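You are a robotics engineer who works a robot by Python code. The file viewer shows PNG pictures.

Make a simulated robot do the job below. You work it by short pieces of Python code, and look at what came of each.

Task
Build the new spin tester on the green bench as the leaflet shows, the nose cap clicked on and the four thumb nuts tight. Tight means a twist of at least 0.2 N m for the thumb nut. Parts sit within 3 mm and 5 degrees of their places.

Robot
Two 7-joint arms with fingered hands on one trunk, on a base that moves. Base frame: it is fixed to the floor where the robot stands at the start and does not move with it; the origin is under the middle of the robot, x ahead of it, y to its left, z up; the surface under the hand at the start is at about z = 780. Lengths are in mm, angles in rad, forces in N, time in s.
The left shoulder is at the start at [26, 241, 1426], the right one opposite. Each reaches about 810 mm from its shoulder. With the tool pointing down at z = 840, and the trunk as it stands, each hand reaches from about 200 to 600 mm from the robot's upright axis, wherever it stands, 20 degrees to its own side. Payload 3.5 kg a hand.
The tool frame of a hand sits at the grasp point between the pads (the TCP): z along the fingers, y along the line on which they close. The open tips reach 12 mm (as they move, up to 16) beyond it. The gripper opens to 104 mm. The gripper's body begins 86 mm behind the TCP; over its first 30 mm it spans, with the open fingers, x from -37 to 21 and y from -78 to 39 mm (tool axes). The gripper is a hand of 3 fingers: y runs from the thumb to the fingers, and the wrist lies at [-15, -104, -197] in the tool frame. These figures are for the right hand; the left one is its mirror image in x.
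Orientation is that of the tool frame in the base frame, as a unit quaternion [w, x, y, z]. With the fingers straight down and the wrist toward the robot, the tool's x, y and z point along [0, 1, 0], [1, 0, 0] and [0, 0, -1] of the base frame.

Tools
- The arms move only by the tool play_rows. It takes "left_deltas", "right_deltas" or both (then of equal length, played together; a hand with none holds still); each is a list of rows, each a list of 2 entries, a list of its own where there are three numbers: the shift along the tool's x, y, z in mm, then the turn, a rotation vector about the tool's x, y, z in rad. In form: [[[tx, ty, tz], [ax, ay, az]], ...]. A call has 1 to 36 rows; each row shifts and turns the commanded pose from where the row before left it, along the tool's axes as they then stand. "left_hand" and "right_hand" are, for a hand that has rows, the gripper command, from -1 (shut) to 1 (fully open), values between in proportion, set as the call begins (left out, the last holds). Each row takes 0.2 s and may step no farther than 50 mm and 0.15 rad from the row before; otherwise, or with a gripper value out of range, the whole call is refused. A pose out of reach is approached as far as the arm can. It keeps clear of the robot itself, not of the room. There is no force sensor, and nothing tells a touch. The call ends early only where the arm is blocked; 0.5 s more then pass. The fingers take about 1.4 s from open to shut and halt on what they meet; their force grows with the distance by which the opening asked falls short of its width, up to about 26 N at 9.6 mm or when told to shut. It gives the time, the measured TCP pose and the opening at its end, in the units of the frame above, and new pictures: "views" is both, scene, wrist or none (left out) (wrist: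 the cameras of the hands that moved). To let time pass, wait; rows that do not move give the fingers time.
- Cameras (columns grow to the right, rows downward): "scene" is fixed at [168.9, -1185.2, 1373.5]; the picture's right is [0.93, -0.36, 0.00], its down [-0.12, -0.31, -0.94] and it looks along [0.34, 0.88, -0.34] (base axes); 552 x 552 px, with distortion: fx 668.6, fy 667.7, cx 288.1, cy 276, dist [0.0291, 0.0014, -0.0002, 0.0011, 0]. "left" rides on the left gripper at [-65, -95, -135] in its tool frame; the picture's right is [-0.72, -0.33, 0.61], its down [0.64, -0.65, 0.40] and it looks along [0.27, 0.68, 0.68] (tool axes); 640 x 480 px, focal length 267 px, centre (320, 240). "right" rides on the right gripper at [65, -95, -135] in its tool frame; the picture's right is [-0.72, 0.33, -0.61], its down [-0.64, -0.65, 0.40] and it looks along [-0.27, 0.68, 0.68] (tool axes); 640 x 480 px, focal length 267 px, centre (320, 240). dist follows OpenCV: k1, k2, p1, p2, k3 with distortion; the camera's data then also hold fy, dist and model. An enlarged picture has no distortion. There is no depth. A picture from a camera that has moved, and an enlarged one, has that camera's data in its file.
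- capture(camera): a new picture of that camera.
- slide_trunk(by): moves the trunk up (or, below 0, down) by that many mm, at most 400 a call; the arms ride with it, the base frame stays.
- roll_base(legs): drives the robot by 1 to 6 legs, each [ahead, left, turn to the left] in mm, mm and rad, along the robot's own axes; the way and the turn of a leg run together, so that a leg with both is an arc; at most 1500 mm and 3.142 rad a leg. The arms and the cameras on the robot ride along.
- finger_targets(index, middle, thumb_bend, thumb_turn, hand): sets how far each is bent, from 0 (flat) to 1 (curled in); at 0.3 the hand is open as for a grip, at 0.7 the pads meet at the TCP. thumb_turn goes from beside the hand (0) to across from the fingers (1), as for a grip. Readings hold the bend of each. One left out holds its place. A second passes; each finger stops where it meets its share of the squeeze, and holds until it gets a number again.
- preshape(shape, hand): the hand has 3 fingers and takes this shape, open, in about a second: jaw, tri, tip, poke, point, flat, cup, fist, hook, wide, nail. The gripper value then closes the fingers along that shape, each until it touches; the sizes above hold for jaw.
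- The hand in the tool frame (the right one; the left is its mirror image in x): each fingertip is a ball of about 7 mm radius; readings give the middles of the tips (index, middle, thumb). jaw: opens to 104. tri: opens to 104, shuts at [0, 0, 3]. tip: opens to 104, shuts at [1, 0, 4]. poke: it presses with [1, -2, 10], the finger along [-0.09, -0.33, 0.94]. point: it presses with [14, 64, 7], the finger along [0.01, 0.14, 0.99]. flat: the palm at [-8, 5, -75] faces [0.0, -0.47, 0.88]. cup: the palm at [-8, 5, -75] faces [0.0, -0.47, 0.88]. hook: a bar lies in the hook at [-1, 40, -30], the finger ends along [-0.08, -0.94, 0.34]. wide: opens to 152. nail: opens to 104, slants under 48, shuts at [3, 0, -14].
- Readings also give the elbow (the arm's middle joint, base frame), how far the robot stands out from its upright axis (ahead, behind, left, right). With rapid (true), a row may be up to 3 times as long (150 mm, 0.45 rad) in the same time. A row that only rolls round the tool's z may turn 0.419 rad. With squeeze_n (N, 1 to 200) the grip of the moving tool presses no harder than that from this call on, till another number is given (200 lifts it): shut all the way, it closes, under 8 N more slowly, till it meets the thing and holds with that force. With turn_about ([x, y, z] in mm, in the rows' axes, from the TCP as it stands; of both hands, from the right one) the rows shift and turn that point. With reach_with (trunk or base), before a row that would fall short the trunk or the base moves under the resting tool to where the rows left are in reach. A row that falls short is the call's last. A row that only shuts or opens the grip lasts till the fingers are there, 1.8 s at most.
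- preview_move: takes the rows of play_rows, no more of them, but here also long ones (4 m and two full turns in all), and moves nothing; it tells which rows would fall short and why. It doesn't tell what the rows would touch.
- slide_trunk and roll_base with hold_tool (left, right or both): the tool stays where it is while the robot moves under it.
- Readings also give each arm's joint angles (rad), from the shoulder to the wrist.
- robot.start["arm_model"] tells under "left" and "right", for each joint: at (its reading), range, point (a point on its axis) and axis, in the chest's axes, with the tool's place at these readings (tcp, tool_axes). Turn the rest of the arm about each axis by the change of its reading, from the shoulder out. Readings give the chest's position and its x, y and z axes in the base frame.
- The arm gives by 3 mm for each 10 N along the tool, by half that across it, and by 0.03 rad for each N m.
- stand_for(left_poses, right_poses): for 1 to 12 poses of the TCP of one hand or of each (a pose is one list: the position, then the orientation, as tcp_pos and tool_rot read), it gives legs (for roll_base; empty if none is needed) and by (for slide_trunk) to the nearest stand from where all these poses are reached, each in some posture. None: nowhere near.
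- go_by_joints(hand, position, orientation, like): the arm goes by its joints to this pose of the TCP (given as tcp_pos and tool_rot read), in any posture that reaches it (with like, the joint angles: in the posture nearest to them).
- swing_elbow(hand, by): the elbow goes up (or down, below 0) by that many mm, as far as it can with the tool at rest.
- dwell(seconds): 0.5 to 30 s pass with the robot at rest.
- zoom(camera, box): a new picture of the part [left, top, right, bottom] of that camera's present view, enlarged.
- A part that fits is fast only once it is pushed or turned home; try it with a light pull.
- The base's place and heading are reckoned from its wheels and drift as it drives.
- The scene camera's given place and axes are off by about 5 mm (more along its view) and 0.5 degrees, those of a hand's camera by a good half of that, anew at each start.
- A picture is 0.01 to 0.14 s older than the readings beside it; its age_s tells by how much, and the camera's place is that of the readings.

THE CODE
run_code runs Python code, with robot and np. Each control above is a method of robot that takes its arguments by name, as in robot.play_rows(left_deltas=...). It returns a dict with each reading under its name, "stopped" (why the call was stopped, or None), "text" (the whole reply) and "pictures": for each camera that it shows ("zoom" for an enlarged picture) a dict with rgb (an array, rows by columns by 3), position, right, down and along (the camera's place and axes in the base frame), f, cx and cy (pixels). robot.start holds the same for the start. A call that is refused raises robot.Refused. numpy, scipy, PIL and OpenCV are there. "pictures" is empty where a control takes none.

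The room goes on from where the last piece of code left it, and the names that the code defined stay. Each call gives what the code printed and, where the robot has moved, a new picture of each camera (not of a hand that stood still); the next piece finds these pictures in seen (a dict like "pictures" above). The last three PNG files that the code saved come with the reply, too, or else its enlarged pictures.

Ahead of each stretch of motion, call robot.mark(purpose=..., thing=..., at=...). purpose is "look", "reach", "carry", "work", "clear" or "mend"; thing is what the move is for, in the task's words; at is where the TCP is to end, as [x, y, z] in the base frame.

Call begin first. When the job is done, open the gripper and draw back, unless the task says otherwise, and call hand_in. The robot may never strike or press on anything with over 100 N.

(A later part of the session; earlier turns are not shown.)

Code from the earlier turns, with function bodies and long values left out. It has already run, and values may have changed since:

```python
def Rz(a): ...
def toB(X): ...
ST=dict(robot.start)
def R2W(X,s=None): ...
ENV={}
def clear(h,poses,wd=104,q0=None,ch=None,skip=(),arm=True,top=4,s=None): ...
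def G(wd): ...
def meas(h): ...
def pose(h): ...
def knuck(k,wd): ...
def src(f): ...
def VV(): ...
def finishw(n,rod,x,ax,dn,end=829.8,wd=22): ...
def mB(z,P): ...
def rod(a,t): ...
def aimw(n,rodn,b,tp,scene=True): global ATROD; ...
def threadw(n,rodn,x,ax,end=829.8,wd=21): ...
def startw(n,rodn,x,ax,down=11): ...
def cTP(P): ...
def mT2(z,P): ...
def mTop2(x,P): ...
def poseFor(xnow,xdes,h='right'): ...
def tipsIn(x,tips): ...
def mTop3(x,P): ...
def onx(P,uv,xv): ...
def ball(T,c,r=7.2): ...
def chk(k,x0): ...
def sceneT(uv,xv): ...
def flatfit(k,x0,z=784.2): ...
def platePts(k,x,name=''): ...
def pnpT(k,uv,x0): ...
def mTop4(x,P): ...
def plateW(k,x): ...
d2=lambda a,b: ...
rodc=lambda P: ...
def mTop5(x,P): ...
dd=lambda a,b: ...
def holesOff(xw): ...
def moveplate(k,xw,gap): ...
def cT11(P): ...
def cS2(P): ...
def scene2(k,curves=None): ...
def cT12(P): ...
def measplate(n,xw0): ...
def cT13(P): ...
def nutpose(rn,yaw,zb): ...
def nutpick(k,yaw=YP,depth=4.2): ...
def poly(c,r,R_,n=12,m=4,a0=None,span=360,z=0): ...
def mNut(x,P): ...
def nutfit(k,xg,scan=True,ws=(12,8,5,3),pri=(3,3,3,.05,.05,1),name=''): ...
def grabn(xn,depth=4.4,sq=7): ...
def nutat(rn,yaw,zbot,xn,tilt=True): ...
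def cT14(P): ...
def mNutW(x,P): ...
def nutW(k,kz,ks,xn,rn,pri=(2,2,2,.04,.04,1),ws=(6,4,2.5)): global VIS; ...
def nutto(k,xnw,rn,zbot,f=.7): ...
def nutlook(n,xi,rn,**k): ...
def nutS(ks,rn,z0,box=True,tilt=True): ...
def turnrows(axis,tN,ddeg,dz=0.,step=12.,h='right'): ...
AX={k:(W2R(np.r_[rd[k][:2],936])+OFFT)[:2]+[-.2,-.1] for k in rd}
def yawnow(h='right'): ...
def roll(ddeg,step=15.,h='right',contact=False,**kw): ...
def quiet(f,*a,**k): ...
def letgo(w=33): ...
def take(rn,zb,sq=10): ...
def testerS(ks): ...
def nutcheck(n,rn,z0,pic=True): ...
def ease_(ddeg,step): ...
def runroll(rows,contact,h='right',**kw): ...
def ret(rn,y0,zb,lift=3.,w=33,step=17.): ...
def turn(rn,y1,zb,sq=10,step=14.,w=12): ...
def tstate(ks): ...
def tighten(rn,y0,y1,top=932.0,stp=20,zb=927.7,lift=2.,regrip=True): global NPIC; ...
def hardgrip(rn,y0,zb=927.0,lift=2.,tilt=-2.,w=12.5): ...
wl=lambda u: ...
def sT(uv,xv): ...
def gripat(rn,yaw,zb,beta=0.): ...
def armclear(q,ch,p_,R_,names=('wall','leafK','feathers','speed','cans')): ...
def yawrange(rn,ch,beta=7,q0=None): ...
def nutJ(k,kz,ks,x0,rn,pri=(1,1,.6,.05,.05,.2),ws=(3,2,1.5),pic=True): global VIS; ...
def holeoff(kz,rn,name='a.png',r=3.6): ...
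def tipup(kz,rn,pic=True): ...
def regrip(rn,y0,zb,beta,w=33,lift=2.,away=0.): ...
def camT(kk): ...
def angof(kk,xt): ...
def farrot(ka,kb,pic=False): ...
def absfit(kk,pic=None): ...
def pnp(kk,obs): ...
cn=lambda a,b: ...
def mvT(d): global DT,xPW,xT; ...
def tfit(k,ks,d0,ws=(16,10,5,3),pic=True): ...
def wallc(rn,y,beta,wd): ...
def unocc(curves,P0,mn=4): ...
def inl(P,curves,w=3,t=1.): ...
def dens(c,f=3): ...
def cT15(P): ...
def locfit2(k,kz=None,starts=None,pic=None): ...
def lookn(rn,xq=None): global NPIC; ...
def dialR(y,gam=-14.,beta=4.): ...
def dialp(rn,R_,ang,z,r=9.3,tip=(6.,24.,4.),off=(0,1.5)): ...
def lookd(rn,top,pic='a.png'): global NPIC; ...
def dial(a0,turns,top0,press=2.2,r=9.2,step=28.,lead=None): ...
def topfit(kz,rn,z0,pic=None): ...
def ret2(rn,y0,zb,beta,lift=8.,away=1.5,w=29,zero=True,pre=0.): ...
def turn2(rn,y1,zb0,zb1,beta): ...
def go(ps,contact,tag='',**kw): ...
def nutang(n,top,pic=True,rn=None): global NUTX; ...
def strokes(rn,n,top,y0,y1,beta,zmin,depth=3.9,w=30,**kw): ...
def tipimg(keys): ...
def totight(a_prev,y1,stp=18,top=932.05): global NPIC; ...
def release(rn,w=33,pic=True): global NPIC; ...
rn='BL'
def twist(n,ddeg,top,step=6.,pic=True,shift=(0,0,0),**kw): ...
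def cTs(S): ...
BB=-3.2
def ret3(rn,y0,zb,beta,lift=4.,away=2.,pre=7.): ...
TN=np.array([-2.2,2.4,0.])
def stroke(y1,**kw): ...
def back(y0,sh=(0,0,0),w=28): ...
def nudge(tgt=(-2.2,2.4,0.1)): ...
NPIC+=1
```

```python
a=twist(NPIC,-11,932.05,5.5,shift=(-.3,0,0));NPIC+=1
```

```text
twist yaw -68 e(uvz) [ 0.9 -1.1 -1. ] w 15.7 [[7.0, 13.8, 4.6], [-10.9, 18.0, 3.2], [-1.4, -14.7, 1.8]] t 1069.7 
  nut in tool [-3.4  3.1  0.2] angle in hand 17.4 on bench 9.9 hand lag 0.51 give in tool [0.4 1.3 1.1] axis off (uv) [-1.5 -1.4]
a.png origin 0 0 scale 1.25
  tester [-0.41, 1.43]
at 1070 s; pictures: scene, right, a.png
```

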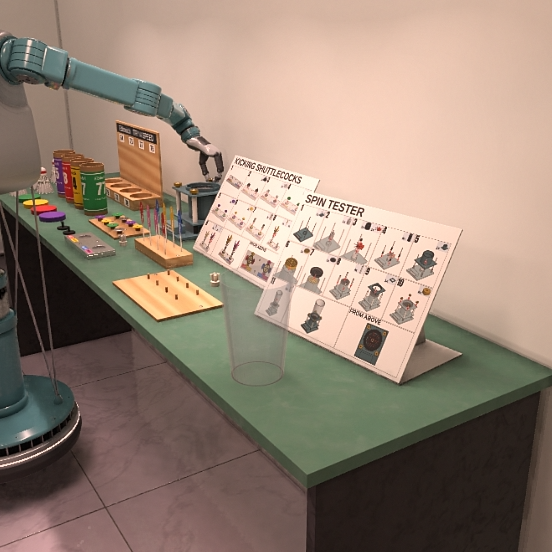

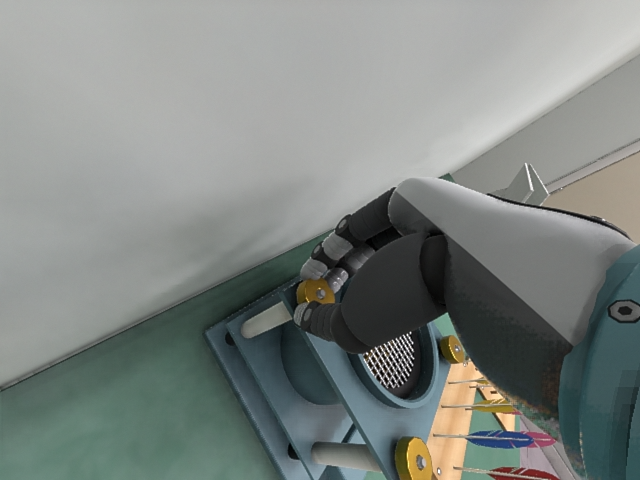

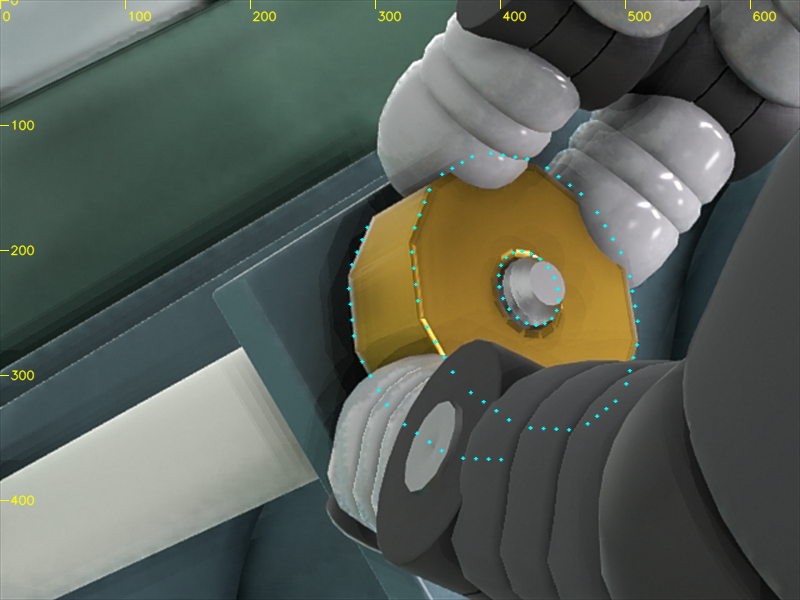

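```python
a=release(rn,28,pic=False)
d=NUTX-np.array([-1.6,2.3,0]);print(NUTX)
p,R=pose('right');tN=TN+[0,0,3.3];c=p+R@tN;c=c+R@np.array([d[0],d[1],0])*.7+[0,0,.5];AX[rn]=c[:2].copy()
ps=ret3(rn,-33,c[2],BB,lift=2.5,away=1.5);go(ps+[ps[-1]],True,'back')
a=nutang(NPIC,932.0);NPIC+=1
```

```text
spring-back uvz [-1.2 -0.7  0.8] [-0.07  0.04 -0.36]
  moved [-1.72 -0.87  0.64] turned [-0.17  0.06 -0.67] inl 63 / 74 78
  nut in tool [-1.6  3.4  0.9] angle in hand 16.0 on bench 8.1 hand lag 0.15 give in tool [-1.   1.5  0.3] axis off (uv) [ 0.3 -0.9]
[-1.61  3.36  0.91]
back yaw -33 e(uvz) [ 0.  -1.9 -0.2] w 30.6 [[6.3, 21.4, 3.7], [-10.8, 21.4, 4.3], [0.4, -22.7, 3.1]] t 1073.2 
  nut in tool [-1.5  2.5 -0.2] angle in hand 11.7 on bench 8.6 hand lag -0.12 give in tool [-1.6  1.   0.3] axis off (uv) [0.3 0.7]
a.png origin 0 0 scale 1.25
at 1073 s; pictures: scene, right, a.png
```

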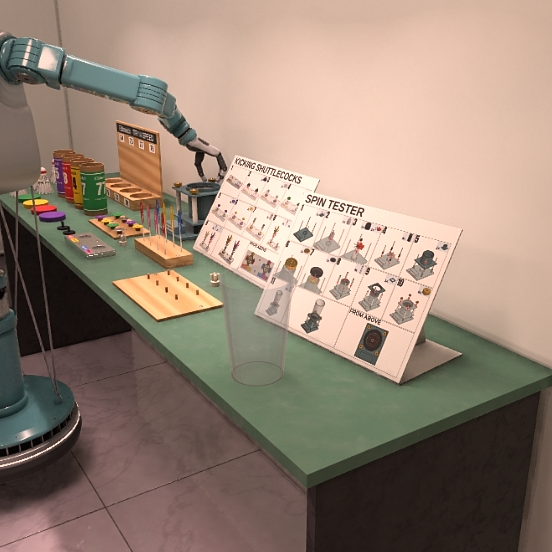

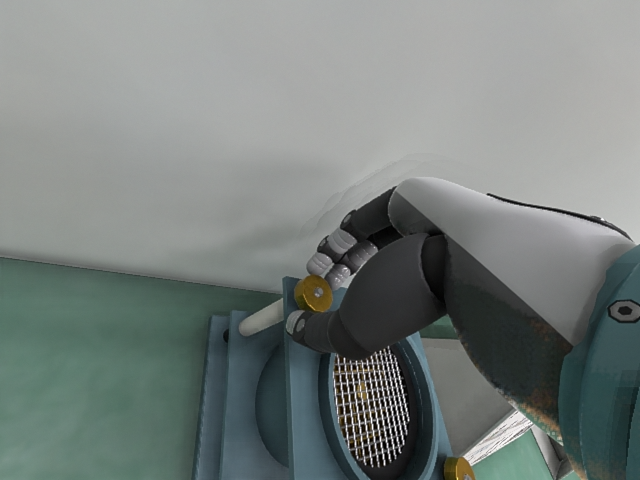

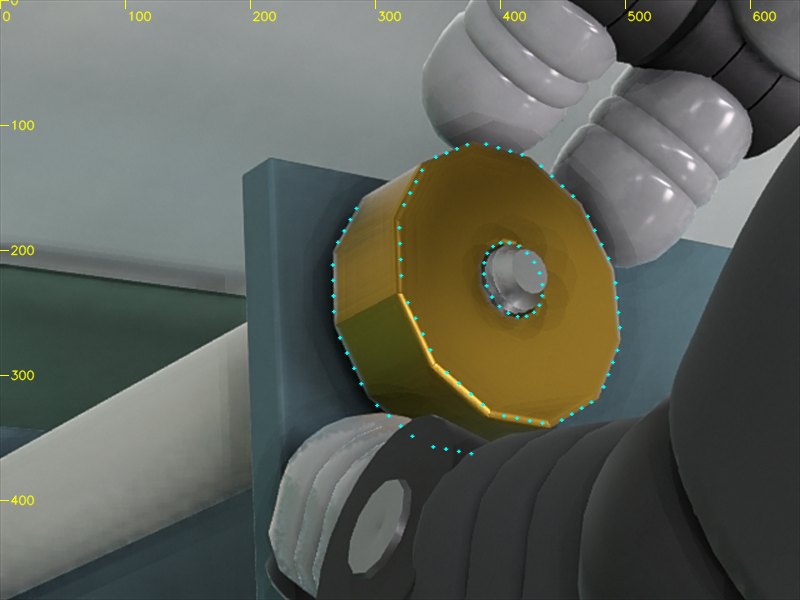

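```python
p,R=pose('right');tN=TN+[0,0,3.3];c=p+R@tN;Rn=Rz(np.radians(-4))@R
go([(p,R),(c-Rn@tN,Rn)],True,'close',gr=G(9),squeeze_n=15)
a=nutang(NPIC,932.0);NPIC+=1
if ST['right_width']>=17 and -4.2<NUTX[0]<-1:
    a=twist(NPIC,-13,932.0,6.5,gr=-1.,squeeze_n=200);NPIC+=1
```

```text
close yaw -37 e(uvz) [ 0.1 -1.8 -0.1] w 20.0 [[5.8, 16.5, 3.4], [-11.8, 16.6, 3.9], [-0.5, -16.2, 2.1]] t 1074.6 
  nut in tool [-2.3  3.   1.5] angle in hand 15.1 on bench 7.9 hand lag -0.18 give in tool [-1.5  1.1  0.2] axis off (uv) [ 0.4 -0.4]
a.png origin 0 0 scale 1.25
twist yaw -50 e(uvz) [1.3 0.3 0.1] w 18.1 [[6.3, 15.1, 2.5], [-10.4, 18.4, 4.4], [-1.7, -13.6, 1.7]] t 1075.6 
  nut in tool [-3.5  2.8  0.6] angle in hand 26.1 on bench 6.2 hand lag 0.07 give in tool [ 1.1  0.7 -0.1] axis off (uv) [-0.8 -1. ]
a.png origin 0 0 scale 1.25
  tester [-0.41, 1.41]
at 1076 s; pictures: scene, right, a.png
```

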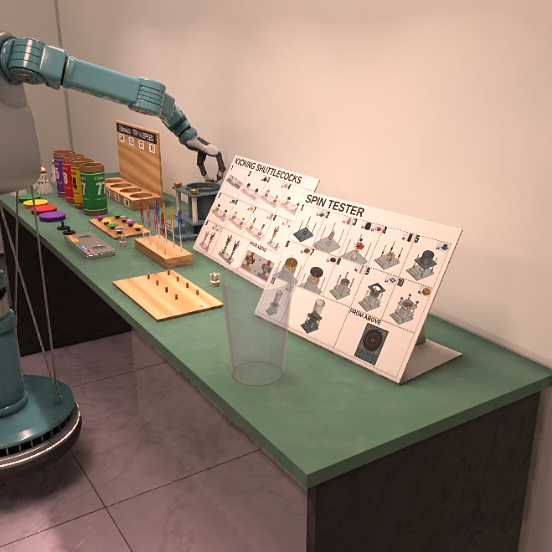

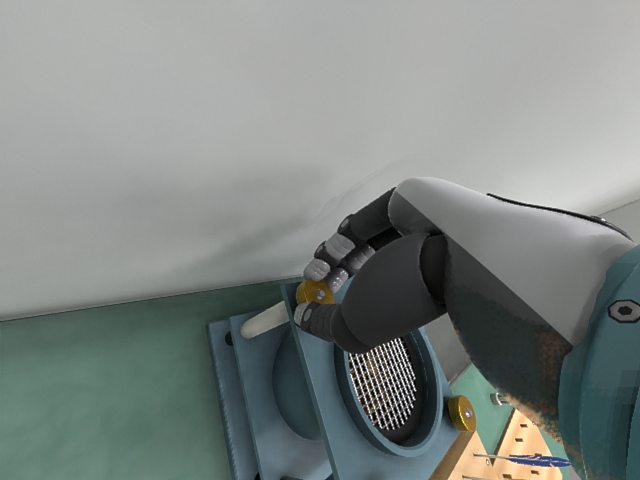

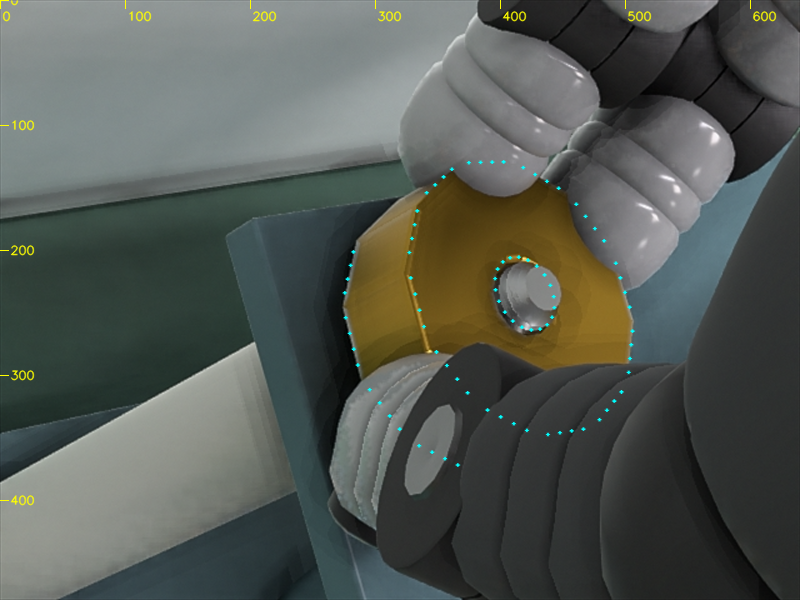

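```python
a=twist(NPIC,-9,932.0,4.5,shift=(-.3,0,.3));NPIC+=1
```

```text
twist yaw -59 e(uvz) [ 2.3  0.5 -0.5] w 18.0 [[6.0, 14.1, 3.0], [-10.4, 18.4, 4.4], [-1.7, -13.6, 1.7]] t 1076.6 
  nut in tool [-4.4  2.9  1. ] angle in hand 3.2 on bench 4.7 hand lag 0.56 give in tool [2.2 0.8 0.6] axis off (uv) [-1.9 -1.7]
a.png origin 0 0 scale 1.25
  tester [-0.41, 1.41]
at 1077 s; pictures: scene, right, a.png
```

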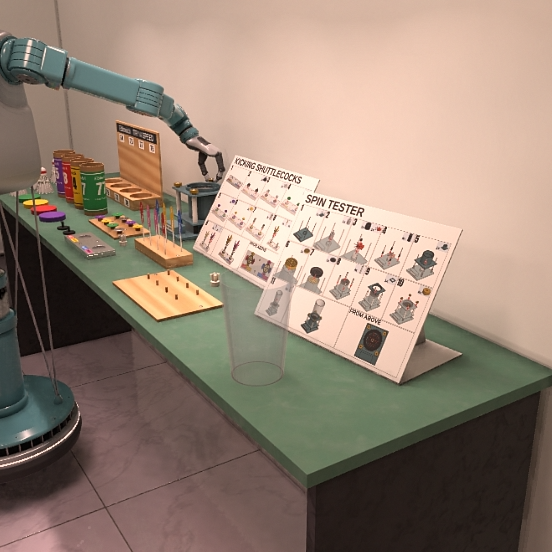

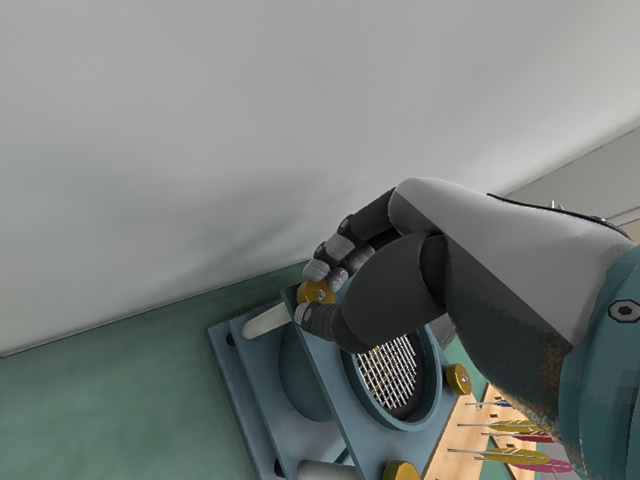

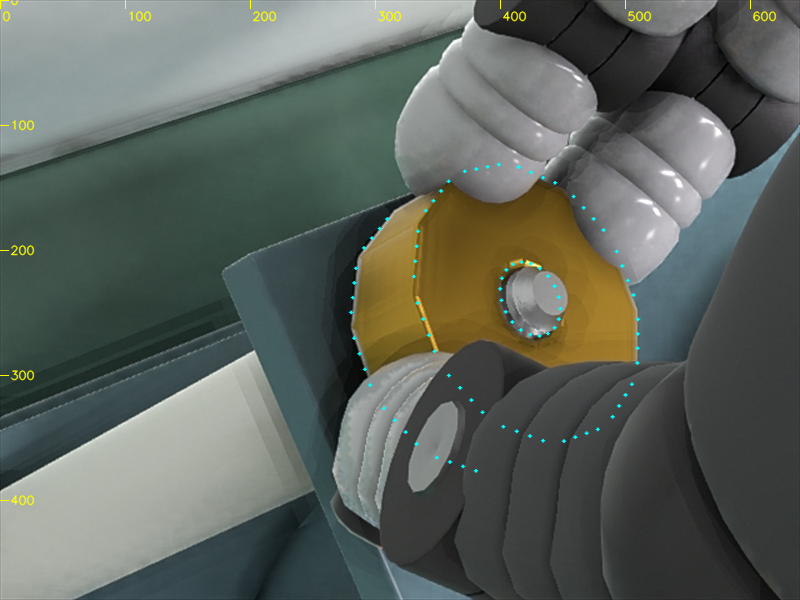

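```python
a=twist(NPIC,-8,932.0,4.,shift=(-.6,0,.3));NPIC+=1
```

```text
twist yaw -67 e(uvz) [ 3.1 -0.4  0.1] w 18.3 [[6.0, 14.1, 3.0], [-10.4, 18.4, 4.4], [-0.2, -13.3, 2.0]] t 1077.7 
  nut in tool [-4.2  3.   1.1] angle in hand 4.2 on bench 27.8 hand lag 0.57 give in tool [2.6 1.7 0. ] axis off (uv) [-2.4 -1.7]
a.png origin 0 0 scale 1.25
  tester [-0.41, 1.41]
at 1078 s; pictures: scene, right, a.png
```

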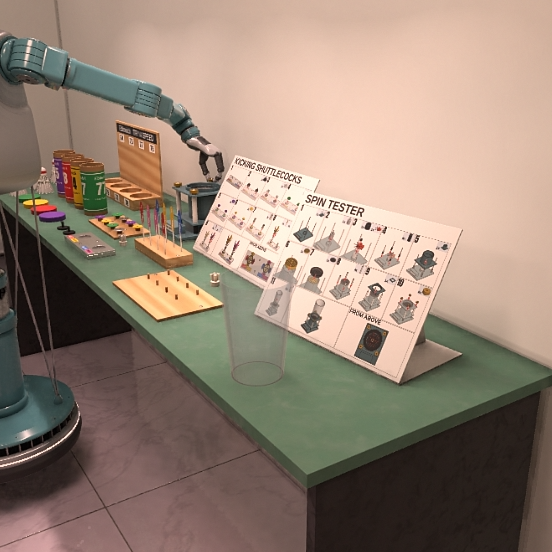

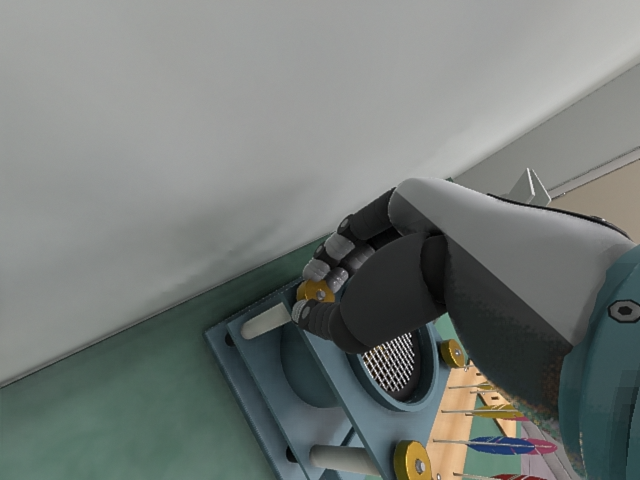

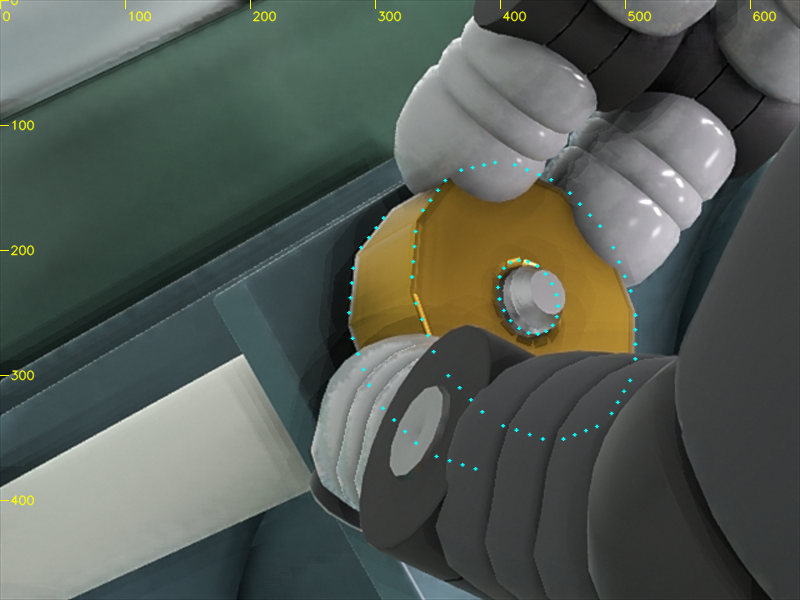

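```python
a=release(rn,28,pic=False)
d=NUTX-np.array([-1.6,2.8,0]);print(NUTX)
p,R=pose('right');tN=TN+[0,0,3.3];c=p+R@tN;c=c+R@np.array([d[0],d[1],0])*.5+[0,0,.3];AX[rn]=c[:2].copy()
ps=ret3(rn,-31,c[2],BB,lift=2.5,away=1.5);go(ps+[ps[-1]],True,'back')
a=nutang(NPIC,932.0);NPIC+=1
```

```text
spring-back uvz [-2.6 -1.9 -0.1] [-0.14  0.12 -0.74]
  moved [-2.01 -3.2  -0.18] turned [ 0.    0.06 -0.97] inl 67 / 83 86
  nut in tool [-0.9  2.1  1. ] angle in hand 4.2 on bench 27.1 hand lag -0.16 give in tool [-0.6  2.3  0.2] axis off (uv) [0.2 0.5]
[-0.89  2.11  0.99]
back yaw -31 e(uvz) [ 0.3 -1.2 -0.3] w 28.3 [[6.0, 19.5, 3.9], [-10.2, 21.2, 3.7], [0.0, -19.3, 1.2]] t 1081.3 
  nut in tool [-2.1  2.3  0.5] angle in hand 27.7 on bench 26.5 hand lag -0.22 give in tool [-0.9  0.8  0.3] axis off (uv) [-0.2  0.2]
a.png origin 0 0 scale 1.25
at 1081 s; pictures: scene, right, a.png
```

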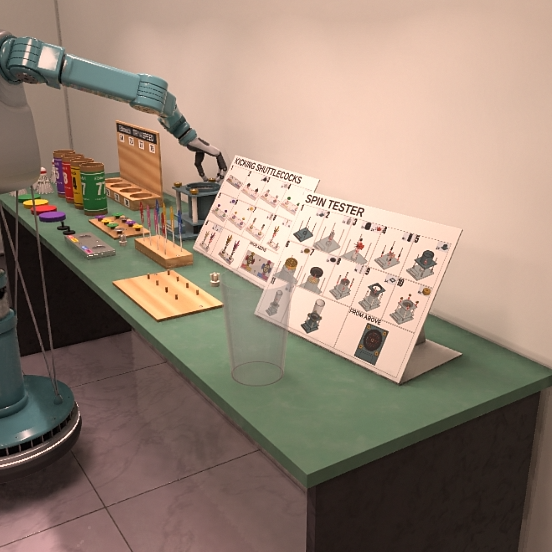

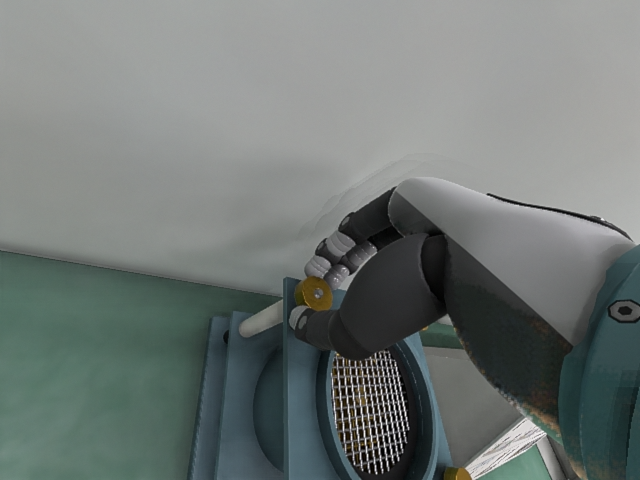

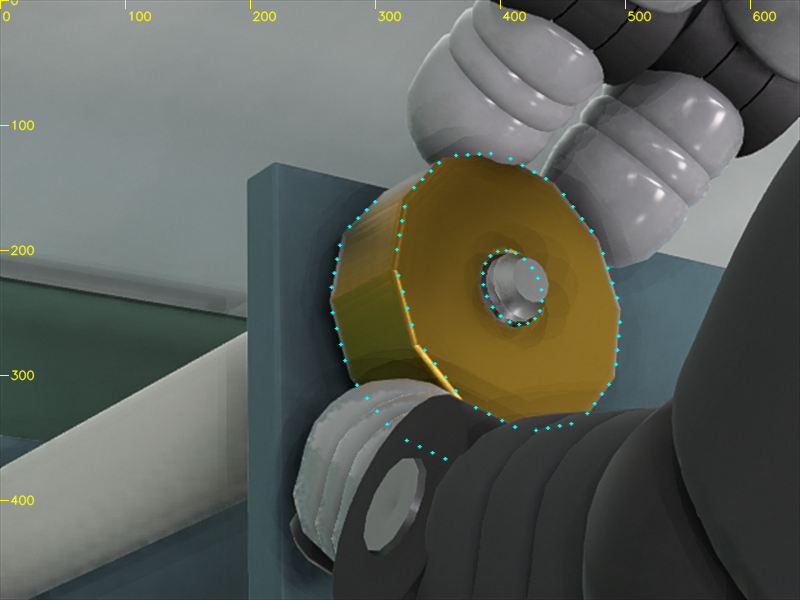

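```python
p,R=pose('right');tN=TN+[0,0,3.3];c=p+R@tN;Rn=Rz(np.radians(-4))@R
go([(p,R),(c-Rn@tN+[0,0,-.4],Rn)],True,'close',gr=G(9),squeeze_n=15)
a=nutang(NPIC,932.0);NPIC+=1
if ST['right_width']>=17 and -4.2<NUTX[0]<-1:
    a=twist(NPIC,-18,932.0,6.,shift=(-.3,0,.2),gr=-1.,squeeze_n=200);NPIC+=1
```

```text
close yaw -35 e(uvz) [ 0.7 -2.7 -0.3] w 15.9 [[7.5, 17.4, 4.7], [-11.2, 14.2, 4.1], [-0.9, -14.0, 3.3]] t 1082.5 
  nut in tool [-1.   3.   0.7] angle in hand 2.8 on bench 27.8 hand lag -0.03 give in tool [-1.9  2.1  0.4] axis off (uv) [1.  0.7]
a.png origin 0 0 scale 1.25
at 1082 s; pictures: scene, right, a.png
```

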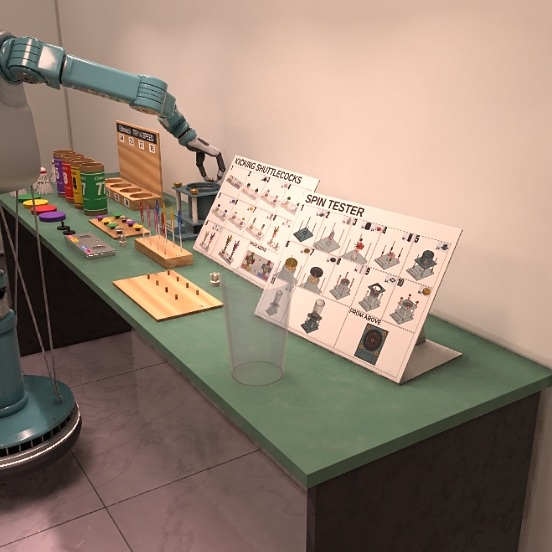

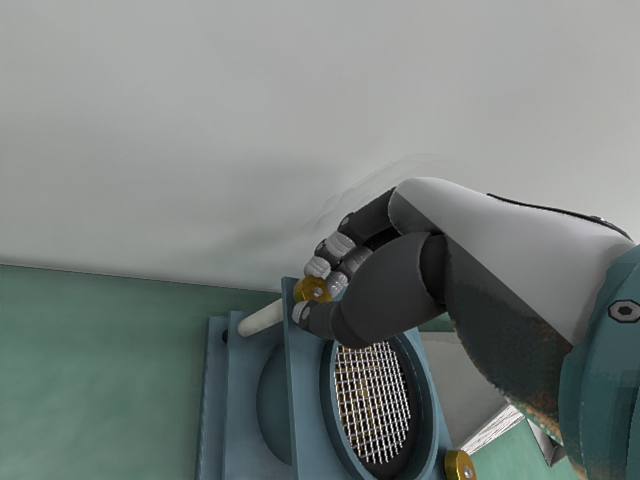

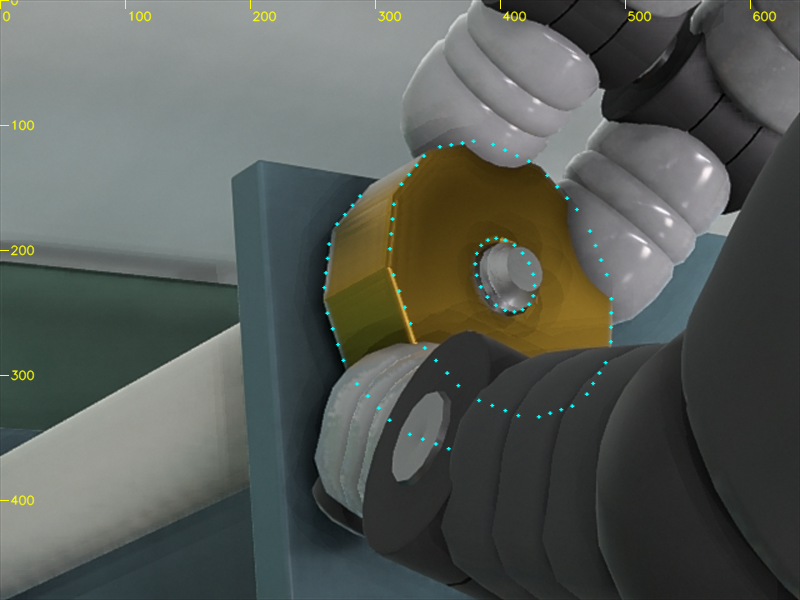

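```python
a=twist(NPIC,-12,932.0,6.,shift=(.6,0,0),gr=-1.,squeeze_n=200);NPIC+=1
```

```text
twist yaw -47 e(uvz) [-0.3 -2.4 -0.6] w 13.3 [[8.2, 14.8, 3.5], [-11.2, 14.9, 4.5], [-4.1, -13.6, 1.6]] t 1083.4 
  nut in tool [-0.8  2.3 -1. ] angle in hand 19.4 on bench 2.7 hand lag 0.28 give in tool [-1.9  1.4  0.7] axis off (uv) [1.2 1.7]
a.png origin 0 0 scale 1.25
  tester [-0.48, 1.35]
at 1083 s; pictures: scene, right, a.png
```

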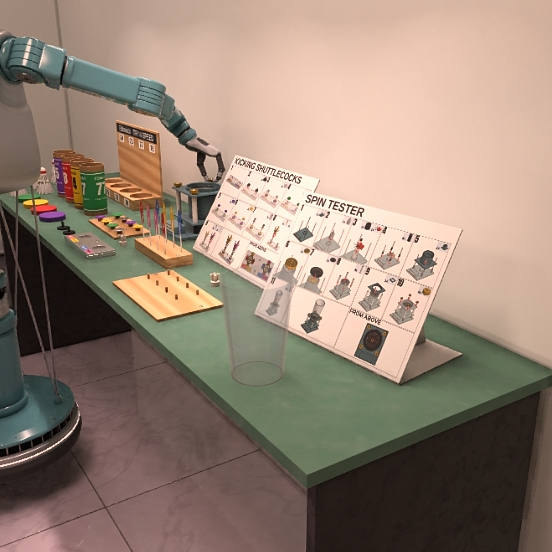

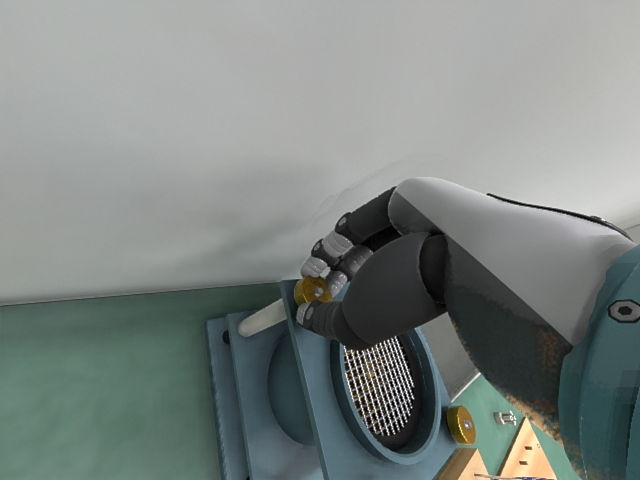

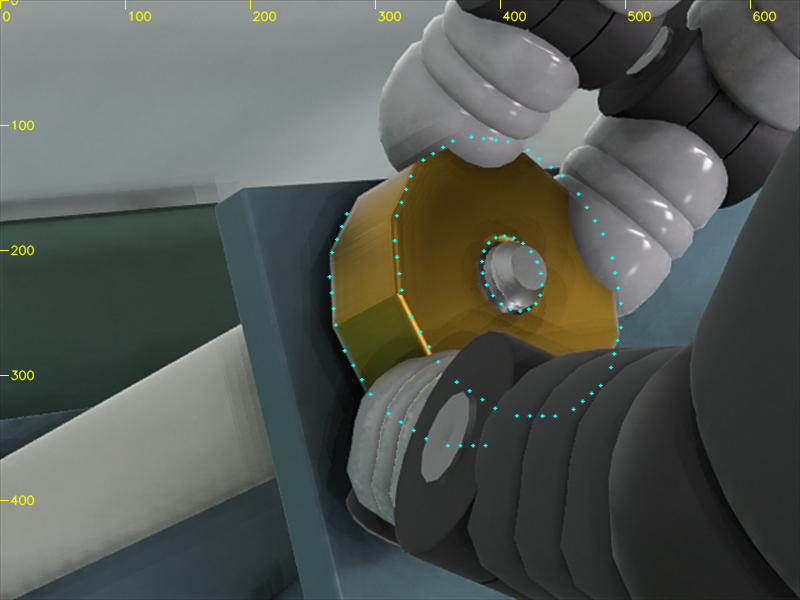

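```python
robot.mark(purpose='clear',thing='thumb nut',at=[float(v) for v in pose('right')[0]])
a=release(rn,28)
```

```text
spring-back uvz [ 0.3  1.5 -0.4] [ 0.12  0.06 -0.18]
  moved [-0.12  1.49 -2.92] turned [-0.56 -0.52 -1.01] inl 8 / 53 60
  nut in tool [-2.   2.8 -0.6] angle in hand 14.0 on bench 27.1 hand lag 0.10 give in tool [-0.6  0.6  1. ] axis off (uv) [0.7 0.5]
a.png origin 0 0 scale 1.25
at 1085 s; pictures: scene, right, a.png
```

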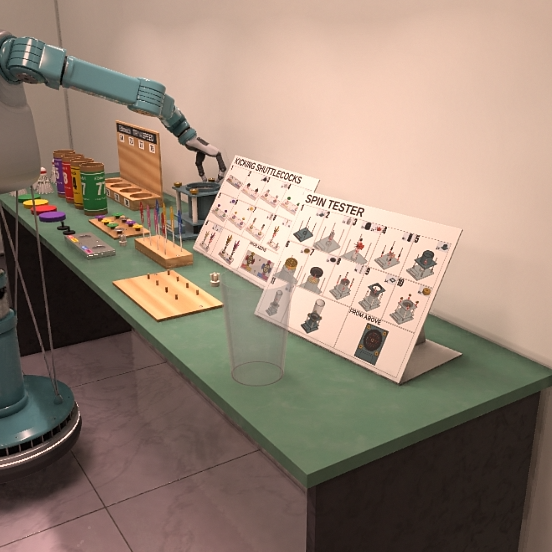

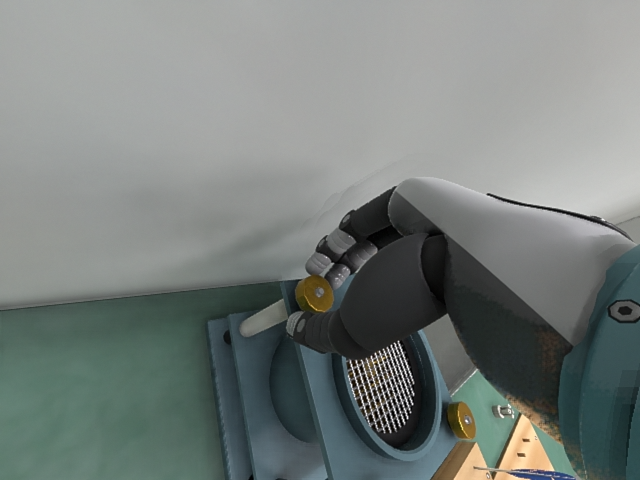

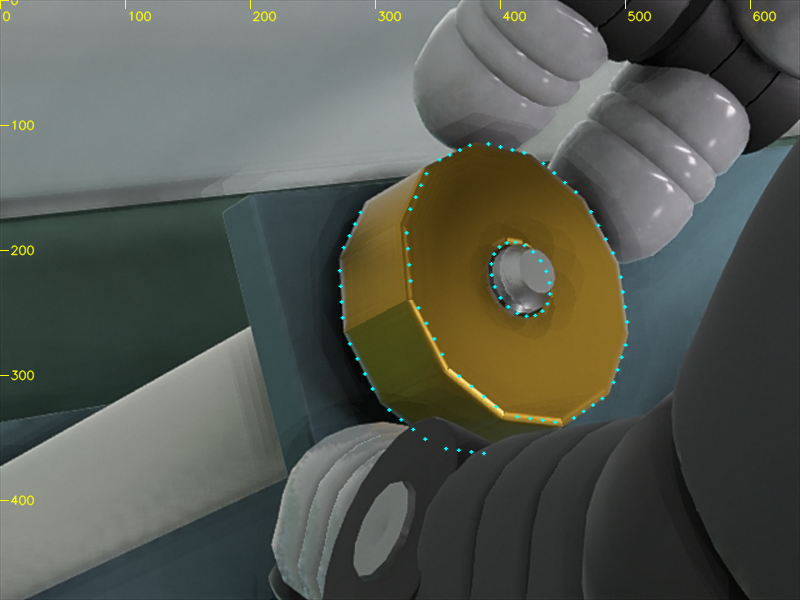

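```python
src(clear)
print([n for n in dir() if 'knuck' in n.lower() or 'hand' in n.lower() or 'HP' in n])
print(toB(np.r_[AX['BL'],932]) if callable(toB) else '')
```

```text
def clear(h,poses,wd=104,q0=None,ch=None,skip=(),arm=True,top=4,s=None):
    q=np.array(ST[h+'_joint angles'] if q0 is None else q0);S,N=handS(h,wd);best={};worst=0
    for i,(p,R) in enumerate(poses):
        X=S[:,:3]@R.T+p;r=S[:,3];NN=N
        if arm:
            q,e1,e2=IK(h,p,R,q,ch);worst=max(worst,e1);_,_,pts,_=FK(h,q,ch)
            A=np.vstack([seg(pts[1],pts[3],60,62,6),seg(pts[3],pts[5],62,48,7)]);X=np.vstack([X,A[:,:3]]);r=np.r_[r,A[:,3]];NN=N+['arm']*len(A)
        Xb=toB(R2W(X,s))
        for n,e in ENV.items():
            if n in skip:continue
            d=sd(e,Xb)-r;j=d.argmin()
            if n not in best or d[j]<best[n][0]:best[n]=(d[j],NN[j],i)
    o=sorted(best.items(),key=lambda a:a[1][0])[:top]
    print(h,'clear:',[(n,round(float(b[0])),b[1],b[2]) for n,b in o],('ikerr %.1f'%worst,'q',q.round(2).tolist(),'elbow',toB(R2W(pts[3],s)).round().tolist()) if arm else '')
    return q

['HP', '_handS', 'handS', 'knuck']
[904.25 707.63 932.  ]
at 1085 s; pictures: none, as the robot has not moved
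```

```python
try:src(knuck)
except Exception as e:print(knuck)
p,R=pose('right');c=p+R@(TN+[0,0,3.3]);AX[rn]=c[:2].copy();print(toB(R2W(c)),toB(R2W(meas('right')[0]+R@NUTX)))
for b in (-3.2,-4.5,-5.5):
    for y in (-2,-10,-20,-31,-69,-73):
        print(b,y,end=' ');clear('right',[gripat(rn,y,c[2],b)],wd=28,top=2,skip=[n for n in ENV if n!='wall'],arm=(y in(-2,-73)))
```

```text
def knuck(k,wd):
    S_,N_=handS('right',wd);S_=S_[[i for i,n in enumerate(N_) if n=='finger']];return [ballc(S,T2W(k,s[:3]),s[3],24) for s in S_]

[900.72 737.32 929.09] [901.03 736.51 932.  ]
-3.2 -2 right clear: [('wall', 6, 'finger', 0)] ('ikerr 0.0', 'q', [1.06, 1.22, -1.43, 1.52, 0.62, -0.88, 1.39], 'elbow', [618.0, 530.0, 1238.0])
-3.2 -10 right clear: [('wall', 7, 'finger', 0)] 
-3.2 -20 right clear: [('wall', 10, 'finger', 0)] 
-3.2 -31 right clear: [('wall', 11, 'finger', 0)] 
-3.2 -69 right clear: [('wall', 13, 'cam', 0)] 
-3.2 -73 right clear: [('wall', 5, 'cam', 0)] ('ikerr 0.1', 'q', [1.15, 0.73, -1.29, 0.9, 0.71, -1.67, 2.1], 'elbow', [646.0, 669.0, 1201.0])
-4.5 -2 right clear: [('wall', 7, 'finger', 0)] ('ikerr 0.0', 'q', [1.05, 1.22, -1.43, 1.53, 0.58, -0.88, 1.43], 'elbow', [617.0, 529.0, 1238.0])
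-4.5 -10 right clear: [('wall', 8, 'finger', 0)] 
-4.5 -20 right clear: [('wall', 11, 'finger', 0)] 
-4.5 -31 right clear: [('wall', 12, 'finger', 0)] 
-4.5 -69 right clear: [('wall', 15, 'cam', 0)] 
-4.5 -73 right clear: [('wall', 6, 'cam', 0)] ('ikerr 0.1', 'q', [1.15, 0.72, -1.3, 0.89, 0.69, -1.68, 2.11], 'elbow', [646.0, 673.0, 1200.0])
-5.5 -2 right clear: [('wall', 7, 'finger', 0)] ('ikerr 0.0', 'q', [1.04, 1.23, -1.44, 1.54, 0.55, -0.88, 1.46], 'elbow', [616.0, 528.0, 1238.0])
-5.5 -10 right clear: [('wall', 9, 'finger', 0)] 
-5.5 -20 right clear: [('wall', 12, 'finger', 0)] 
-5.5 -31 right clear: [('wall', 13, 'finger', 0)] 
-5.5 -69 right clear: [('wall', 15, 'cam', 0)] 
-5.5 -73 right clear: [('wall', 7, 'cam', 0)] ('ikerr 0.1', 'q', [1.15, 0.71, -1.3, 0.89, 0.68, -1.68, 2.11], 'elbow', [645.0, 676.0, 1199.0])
at 1085 s; pictures: 4747_zoom.png
```

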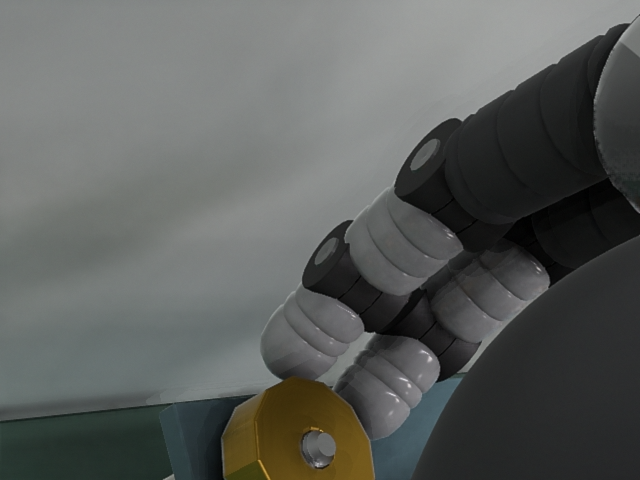

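```python
robot.mark(purpose='work',thing='thumb nut',at=[float(v) for v in pose('right')[0]])
BB=-4.2
p,R=pose('right');c=p+R@(TN+[0,0,3.3])+R@np.array([.2,.3,0])+[0,0,.6];AX[rn]=c[:2].copy()
ps=ret3(rn,-19,c[2],BB,lift=2.5,away=1.5,pre=6.);go(ps+[ps[-1]],True,'back')
a=nutang(NPIC,932.0);NPIC+=1
```

```text
back yaw -19 e(uvz) [-0.7 -1.2 -0.3] w 29.4 [[5.7, 21.3, 4.1], [-11.0, 20.6, 4.3], [0.1, -22.7, 2.4]] t 1086.8 
  nut in tool [-1.5  2.2  0.6] angle in hand 16.9 on bench 27.8 hand lag -0.02 give in tool [-1.4 -0.3  0.2] axis off (uv) [-0.2  0.8]
a.png origin 0 0 scale 1.25
at 1087 s; pictures: scene, right, a.png
```

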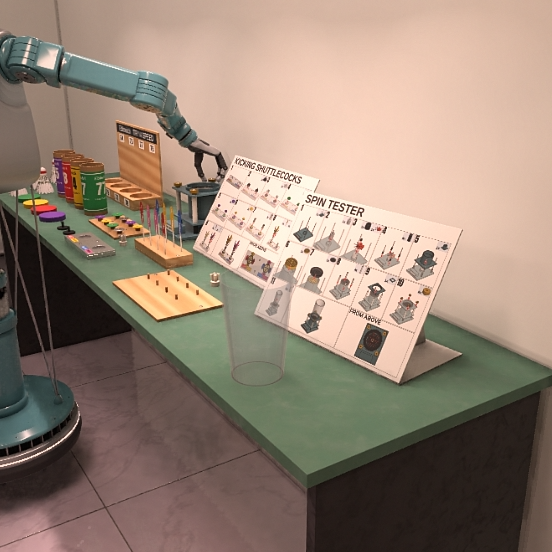

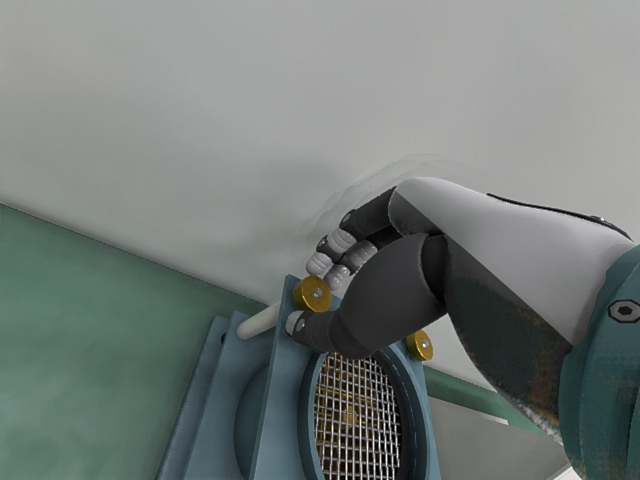

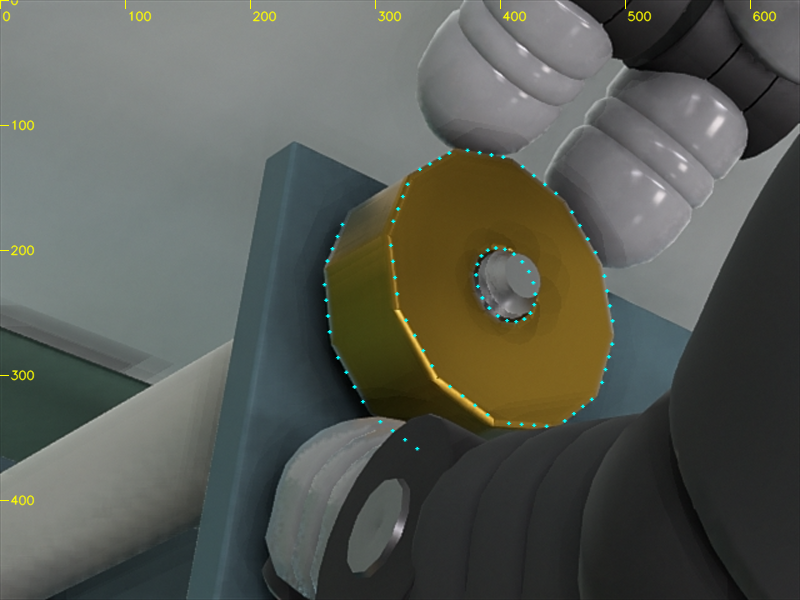

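```python
p,R=pose('right');tN=TN+[0,0,3.3];p=p+R@np.array([.6,-.2,.3]);c=p+R@tN;Rn=Rz(np.radians(-4))@R
go([(p,R),(p,R),(c-Rn@tN,Rn)],True,'close',gr=G(9),squeeze_n=15)
a=nutang(NPIC,932.0);NPIC+=1
if ST['right_width']>=17 and -4.2<NUTX[0]<-1.5:
    a=twist(NPIC,-18,932.0,6.,gr=-1.,squeeze_n=200);NPIC+=1
```

```text
close yaw -23 e(uvz) [ 0.1 -0.9 -0.6] w 16.3 [[6.4, 13.2, 4.1], [-11.0, 17.4, 4.1], [0.3, -13.5, 1.9]] t 1088.4 
  nut in tool [-3.7  2.9  0.6] angle in hand 20.1 on bench 27.2 hand lag 0.05 give in tool [-0.8  0.4  0.6] axis off (uv) [-0.2 -0.9]
a.png origin 0 0 scale 1.25
at 1088 s; pictures: scene, right, a.png
```

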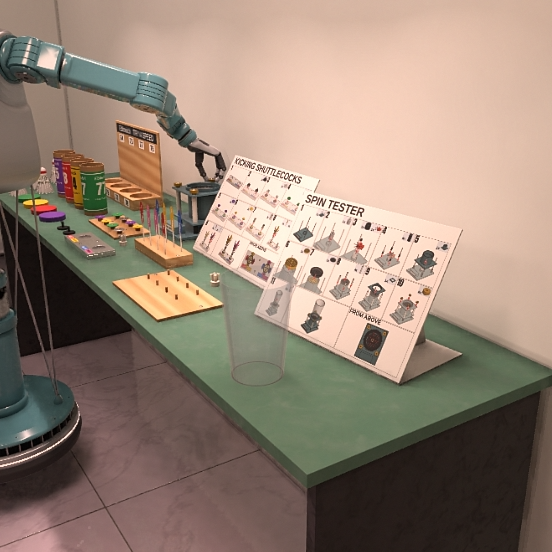

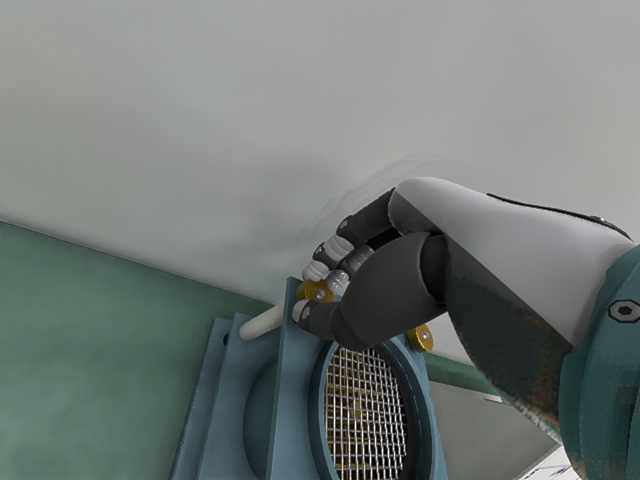

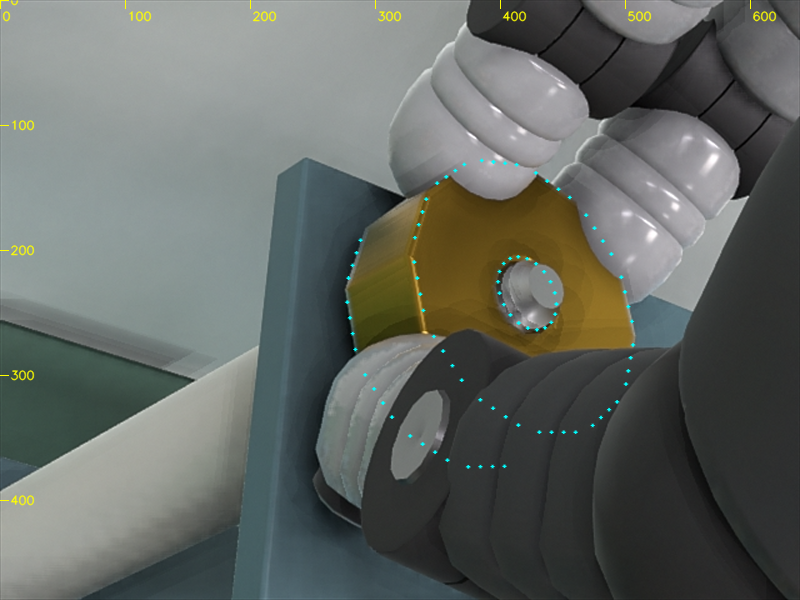

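```python
a=twist(NPIC,-14,932.0,7.,shift=(-.6,0,0),gr=-1.,squeeze_n=200);NPIC+=1
```

```text
twist yaw -37 e(uvz) [ 0.5  0.4 -1.1] w 14.1 [[8.5, 10.6, 2.9], [-11.6, 16.9, 3.7], [-4.0, -12.2, 2.1]] t 1089.4 
  nut in tool [-4.1  3.8 -0.2] angle in hand 3.2 on bench 26.2 hand lag -0.03 give in tool [0.6 0.1 1.1] axis off (uv) [-0.5 -2.1]
a.png origin 0 0 scale 1.25
  tester [-0.57, 1.39]
at 1089 s; pictures: scene, right, a.png
```

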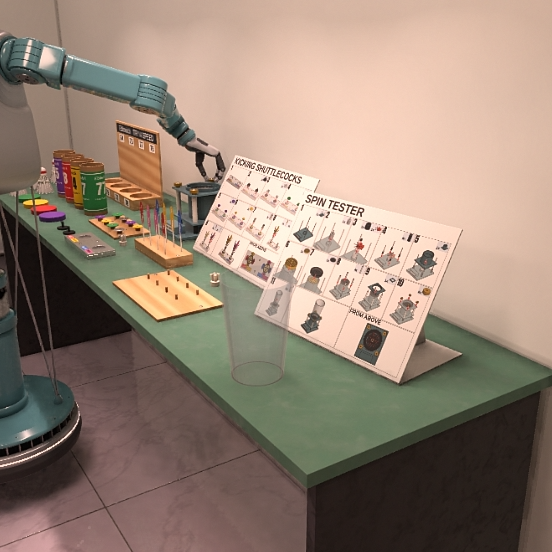

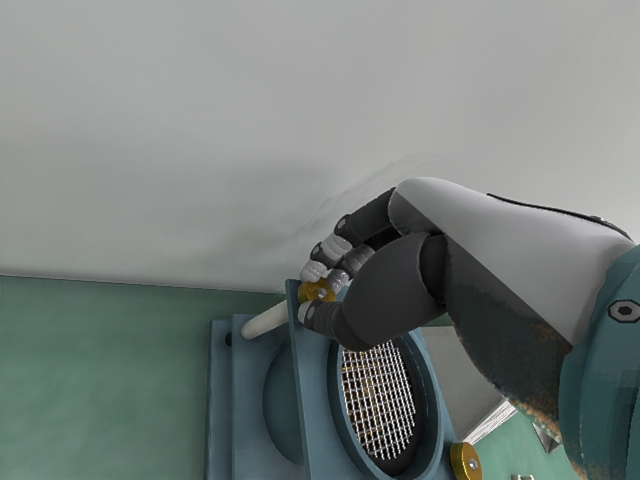

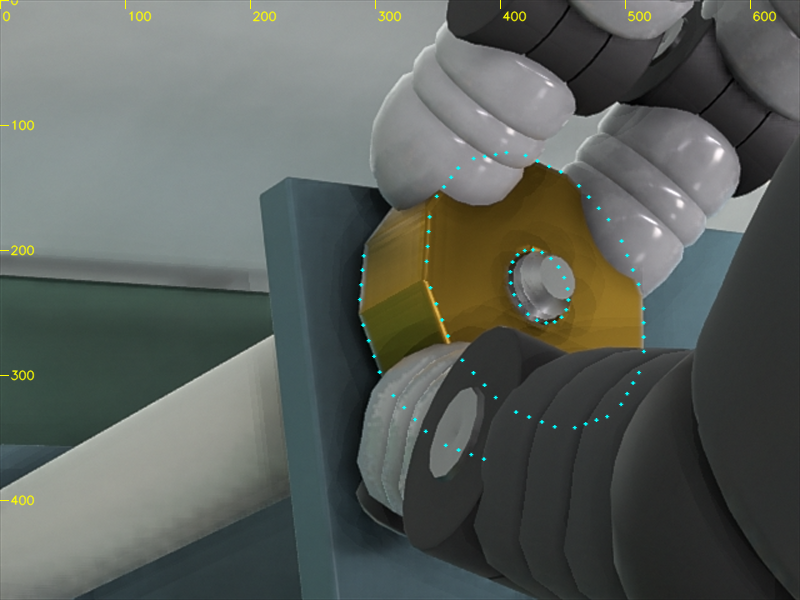

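```python
a=release(rn,28,pic=False);print(NUTX)
BB=-5.2
d=NUTX-np.array([-1.9,2.6,.9])
p,R=pose('right');c=p+R@(TN+[0,0,3.3])+R@(d*[.6,.6,.8]);AX[rn]=c[:2].copy()
y0=(a-10.5)%30-30;print('y0',y0)
ps=ret3(rn,y0,c[2],BB,lift=2.5,away=1.5,pre=5.);go(ps+[ps[-1]],True,'back')
a=nutang(NPIC,932.0);NPIC+=1
```

```text
spring-back uvz [-0.7 -2.   0.2] [-0.07 -0.   -0.07]
  moved [-0.62 -2.65  2.3 ] turned [ 0.07 -0.06 -0.4 ] inl 14 / 42 44
  nut in tool [-1.6  2.9 -0.2] angle in hand 4.4 on bench 27.3 hand lag -0.10 give in tool [-1.4  0.7  0.9] axis off (uv) [0.2 0.5]
[-1.6   2.89 -0.23]
y0 -13.168900486069987
back yaw -13 e(uvz) [ 0.2 -1.2 -1.2] w 31.0 [[5.2, 22.2, 4.1], [-11.0, 21.1, 3.9], [-1.3, -21.9, 2.1]] t 1092.7 
  nut in tool [-2.9  2.4  1.1] angle in hand 11.0 on bench 27.7 hand lag -0.09 give in tool [-1.2  0.3  1.2] axis off (uv) [-0.3 -0.7]
a.png origin 0 0 scale 1.25
at 1093 s; pictures: scene, right, a.png
```

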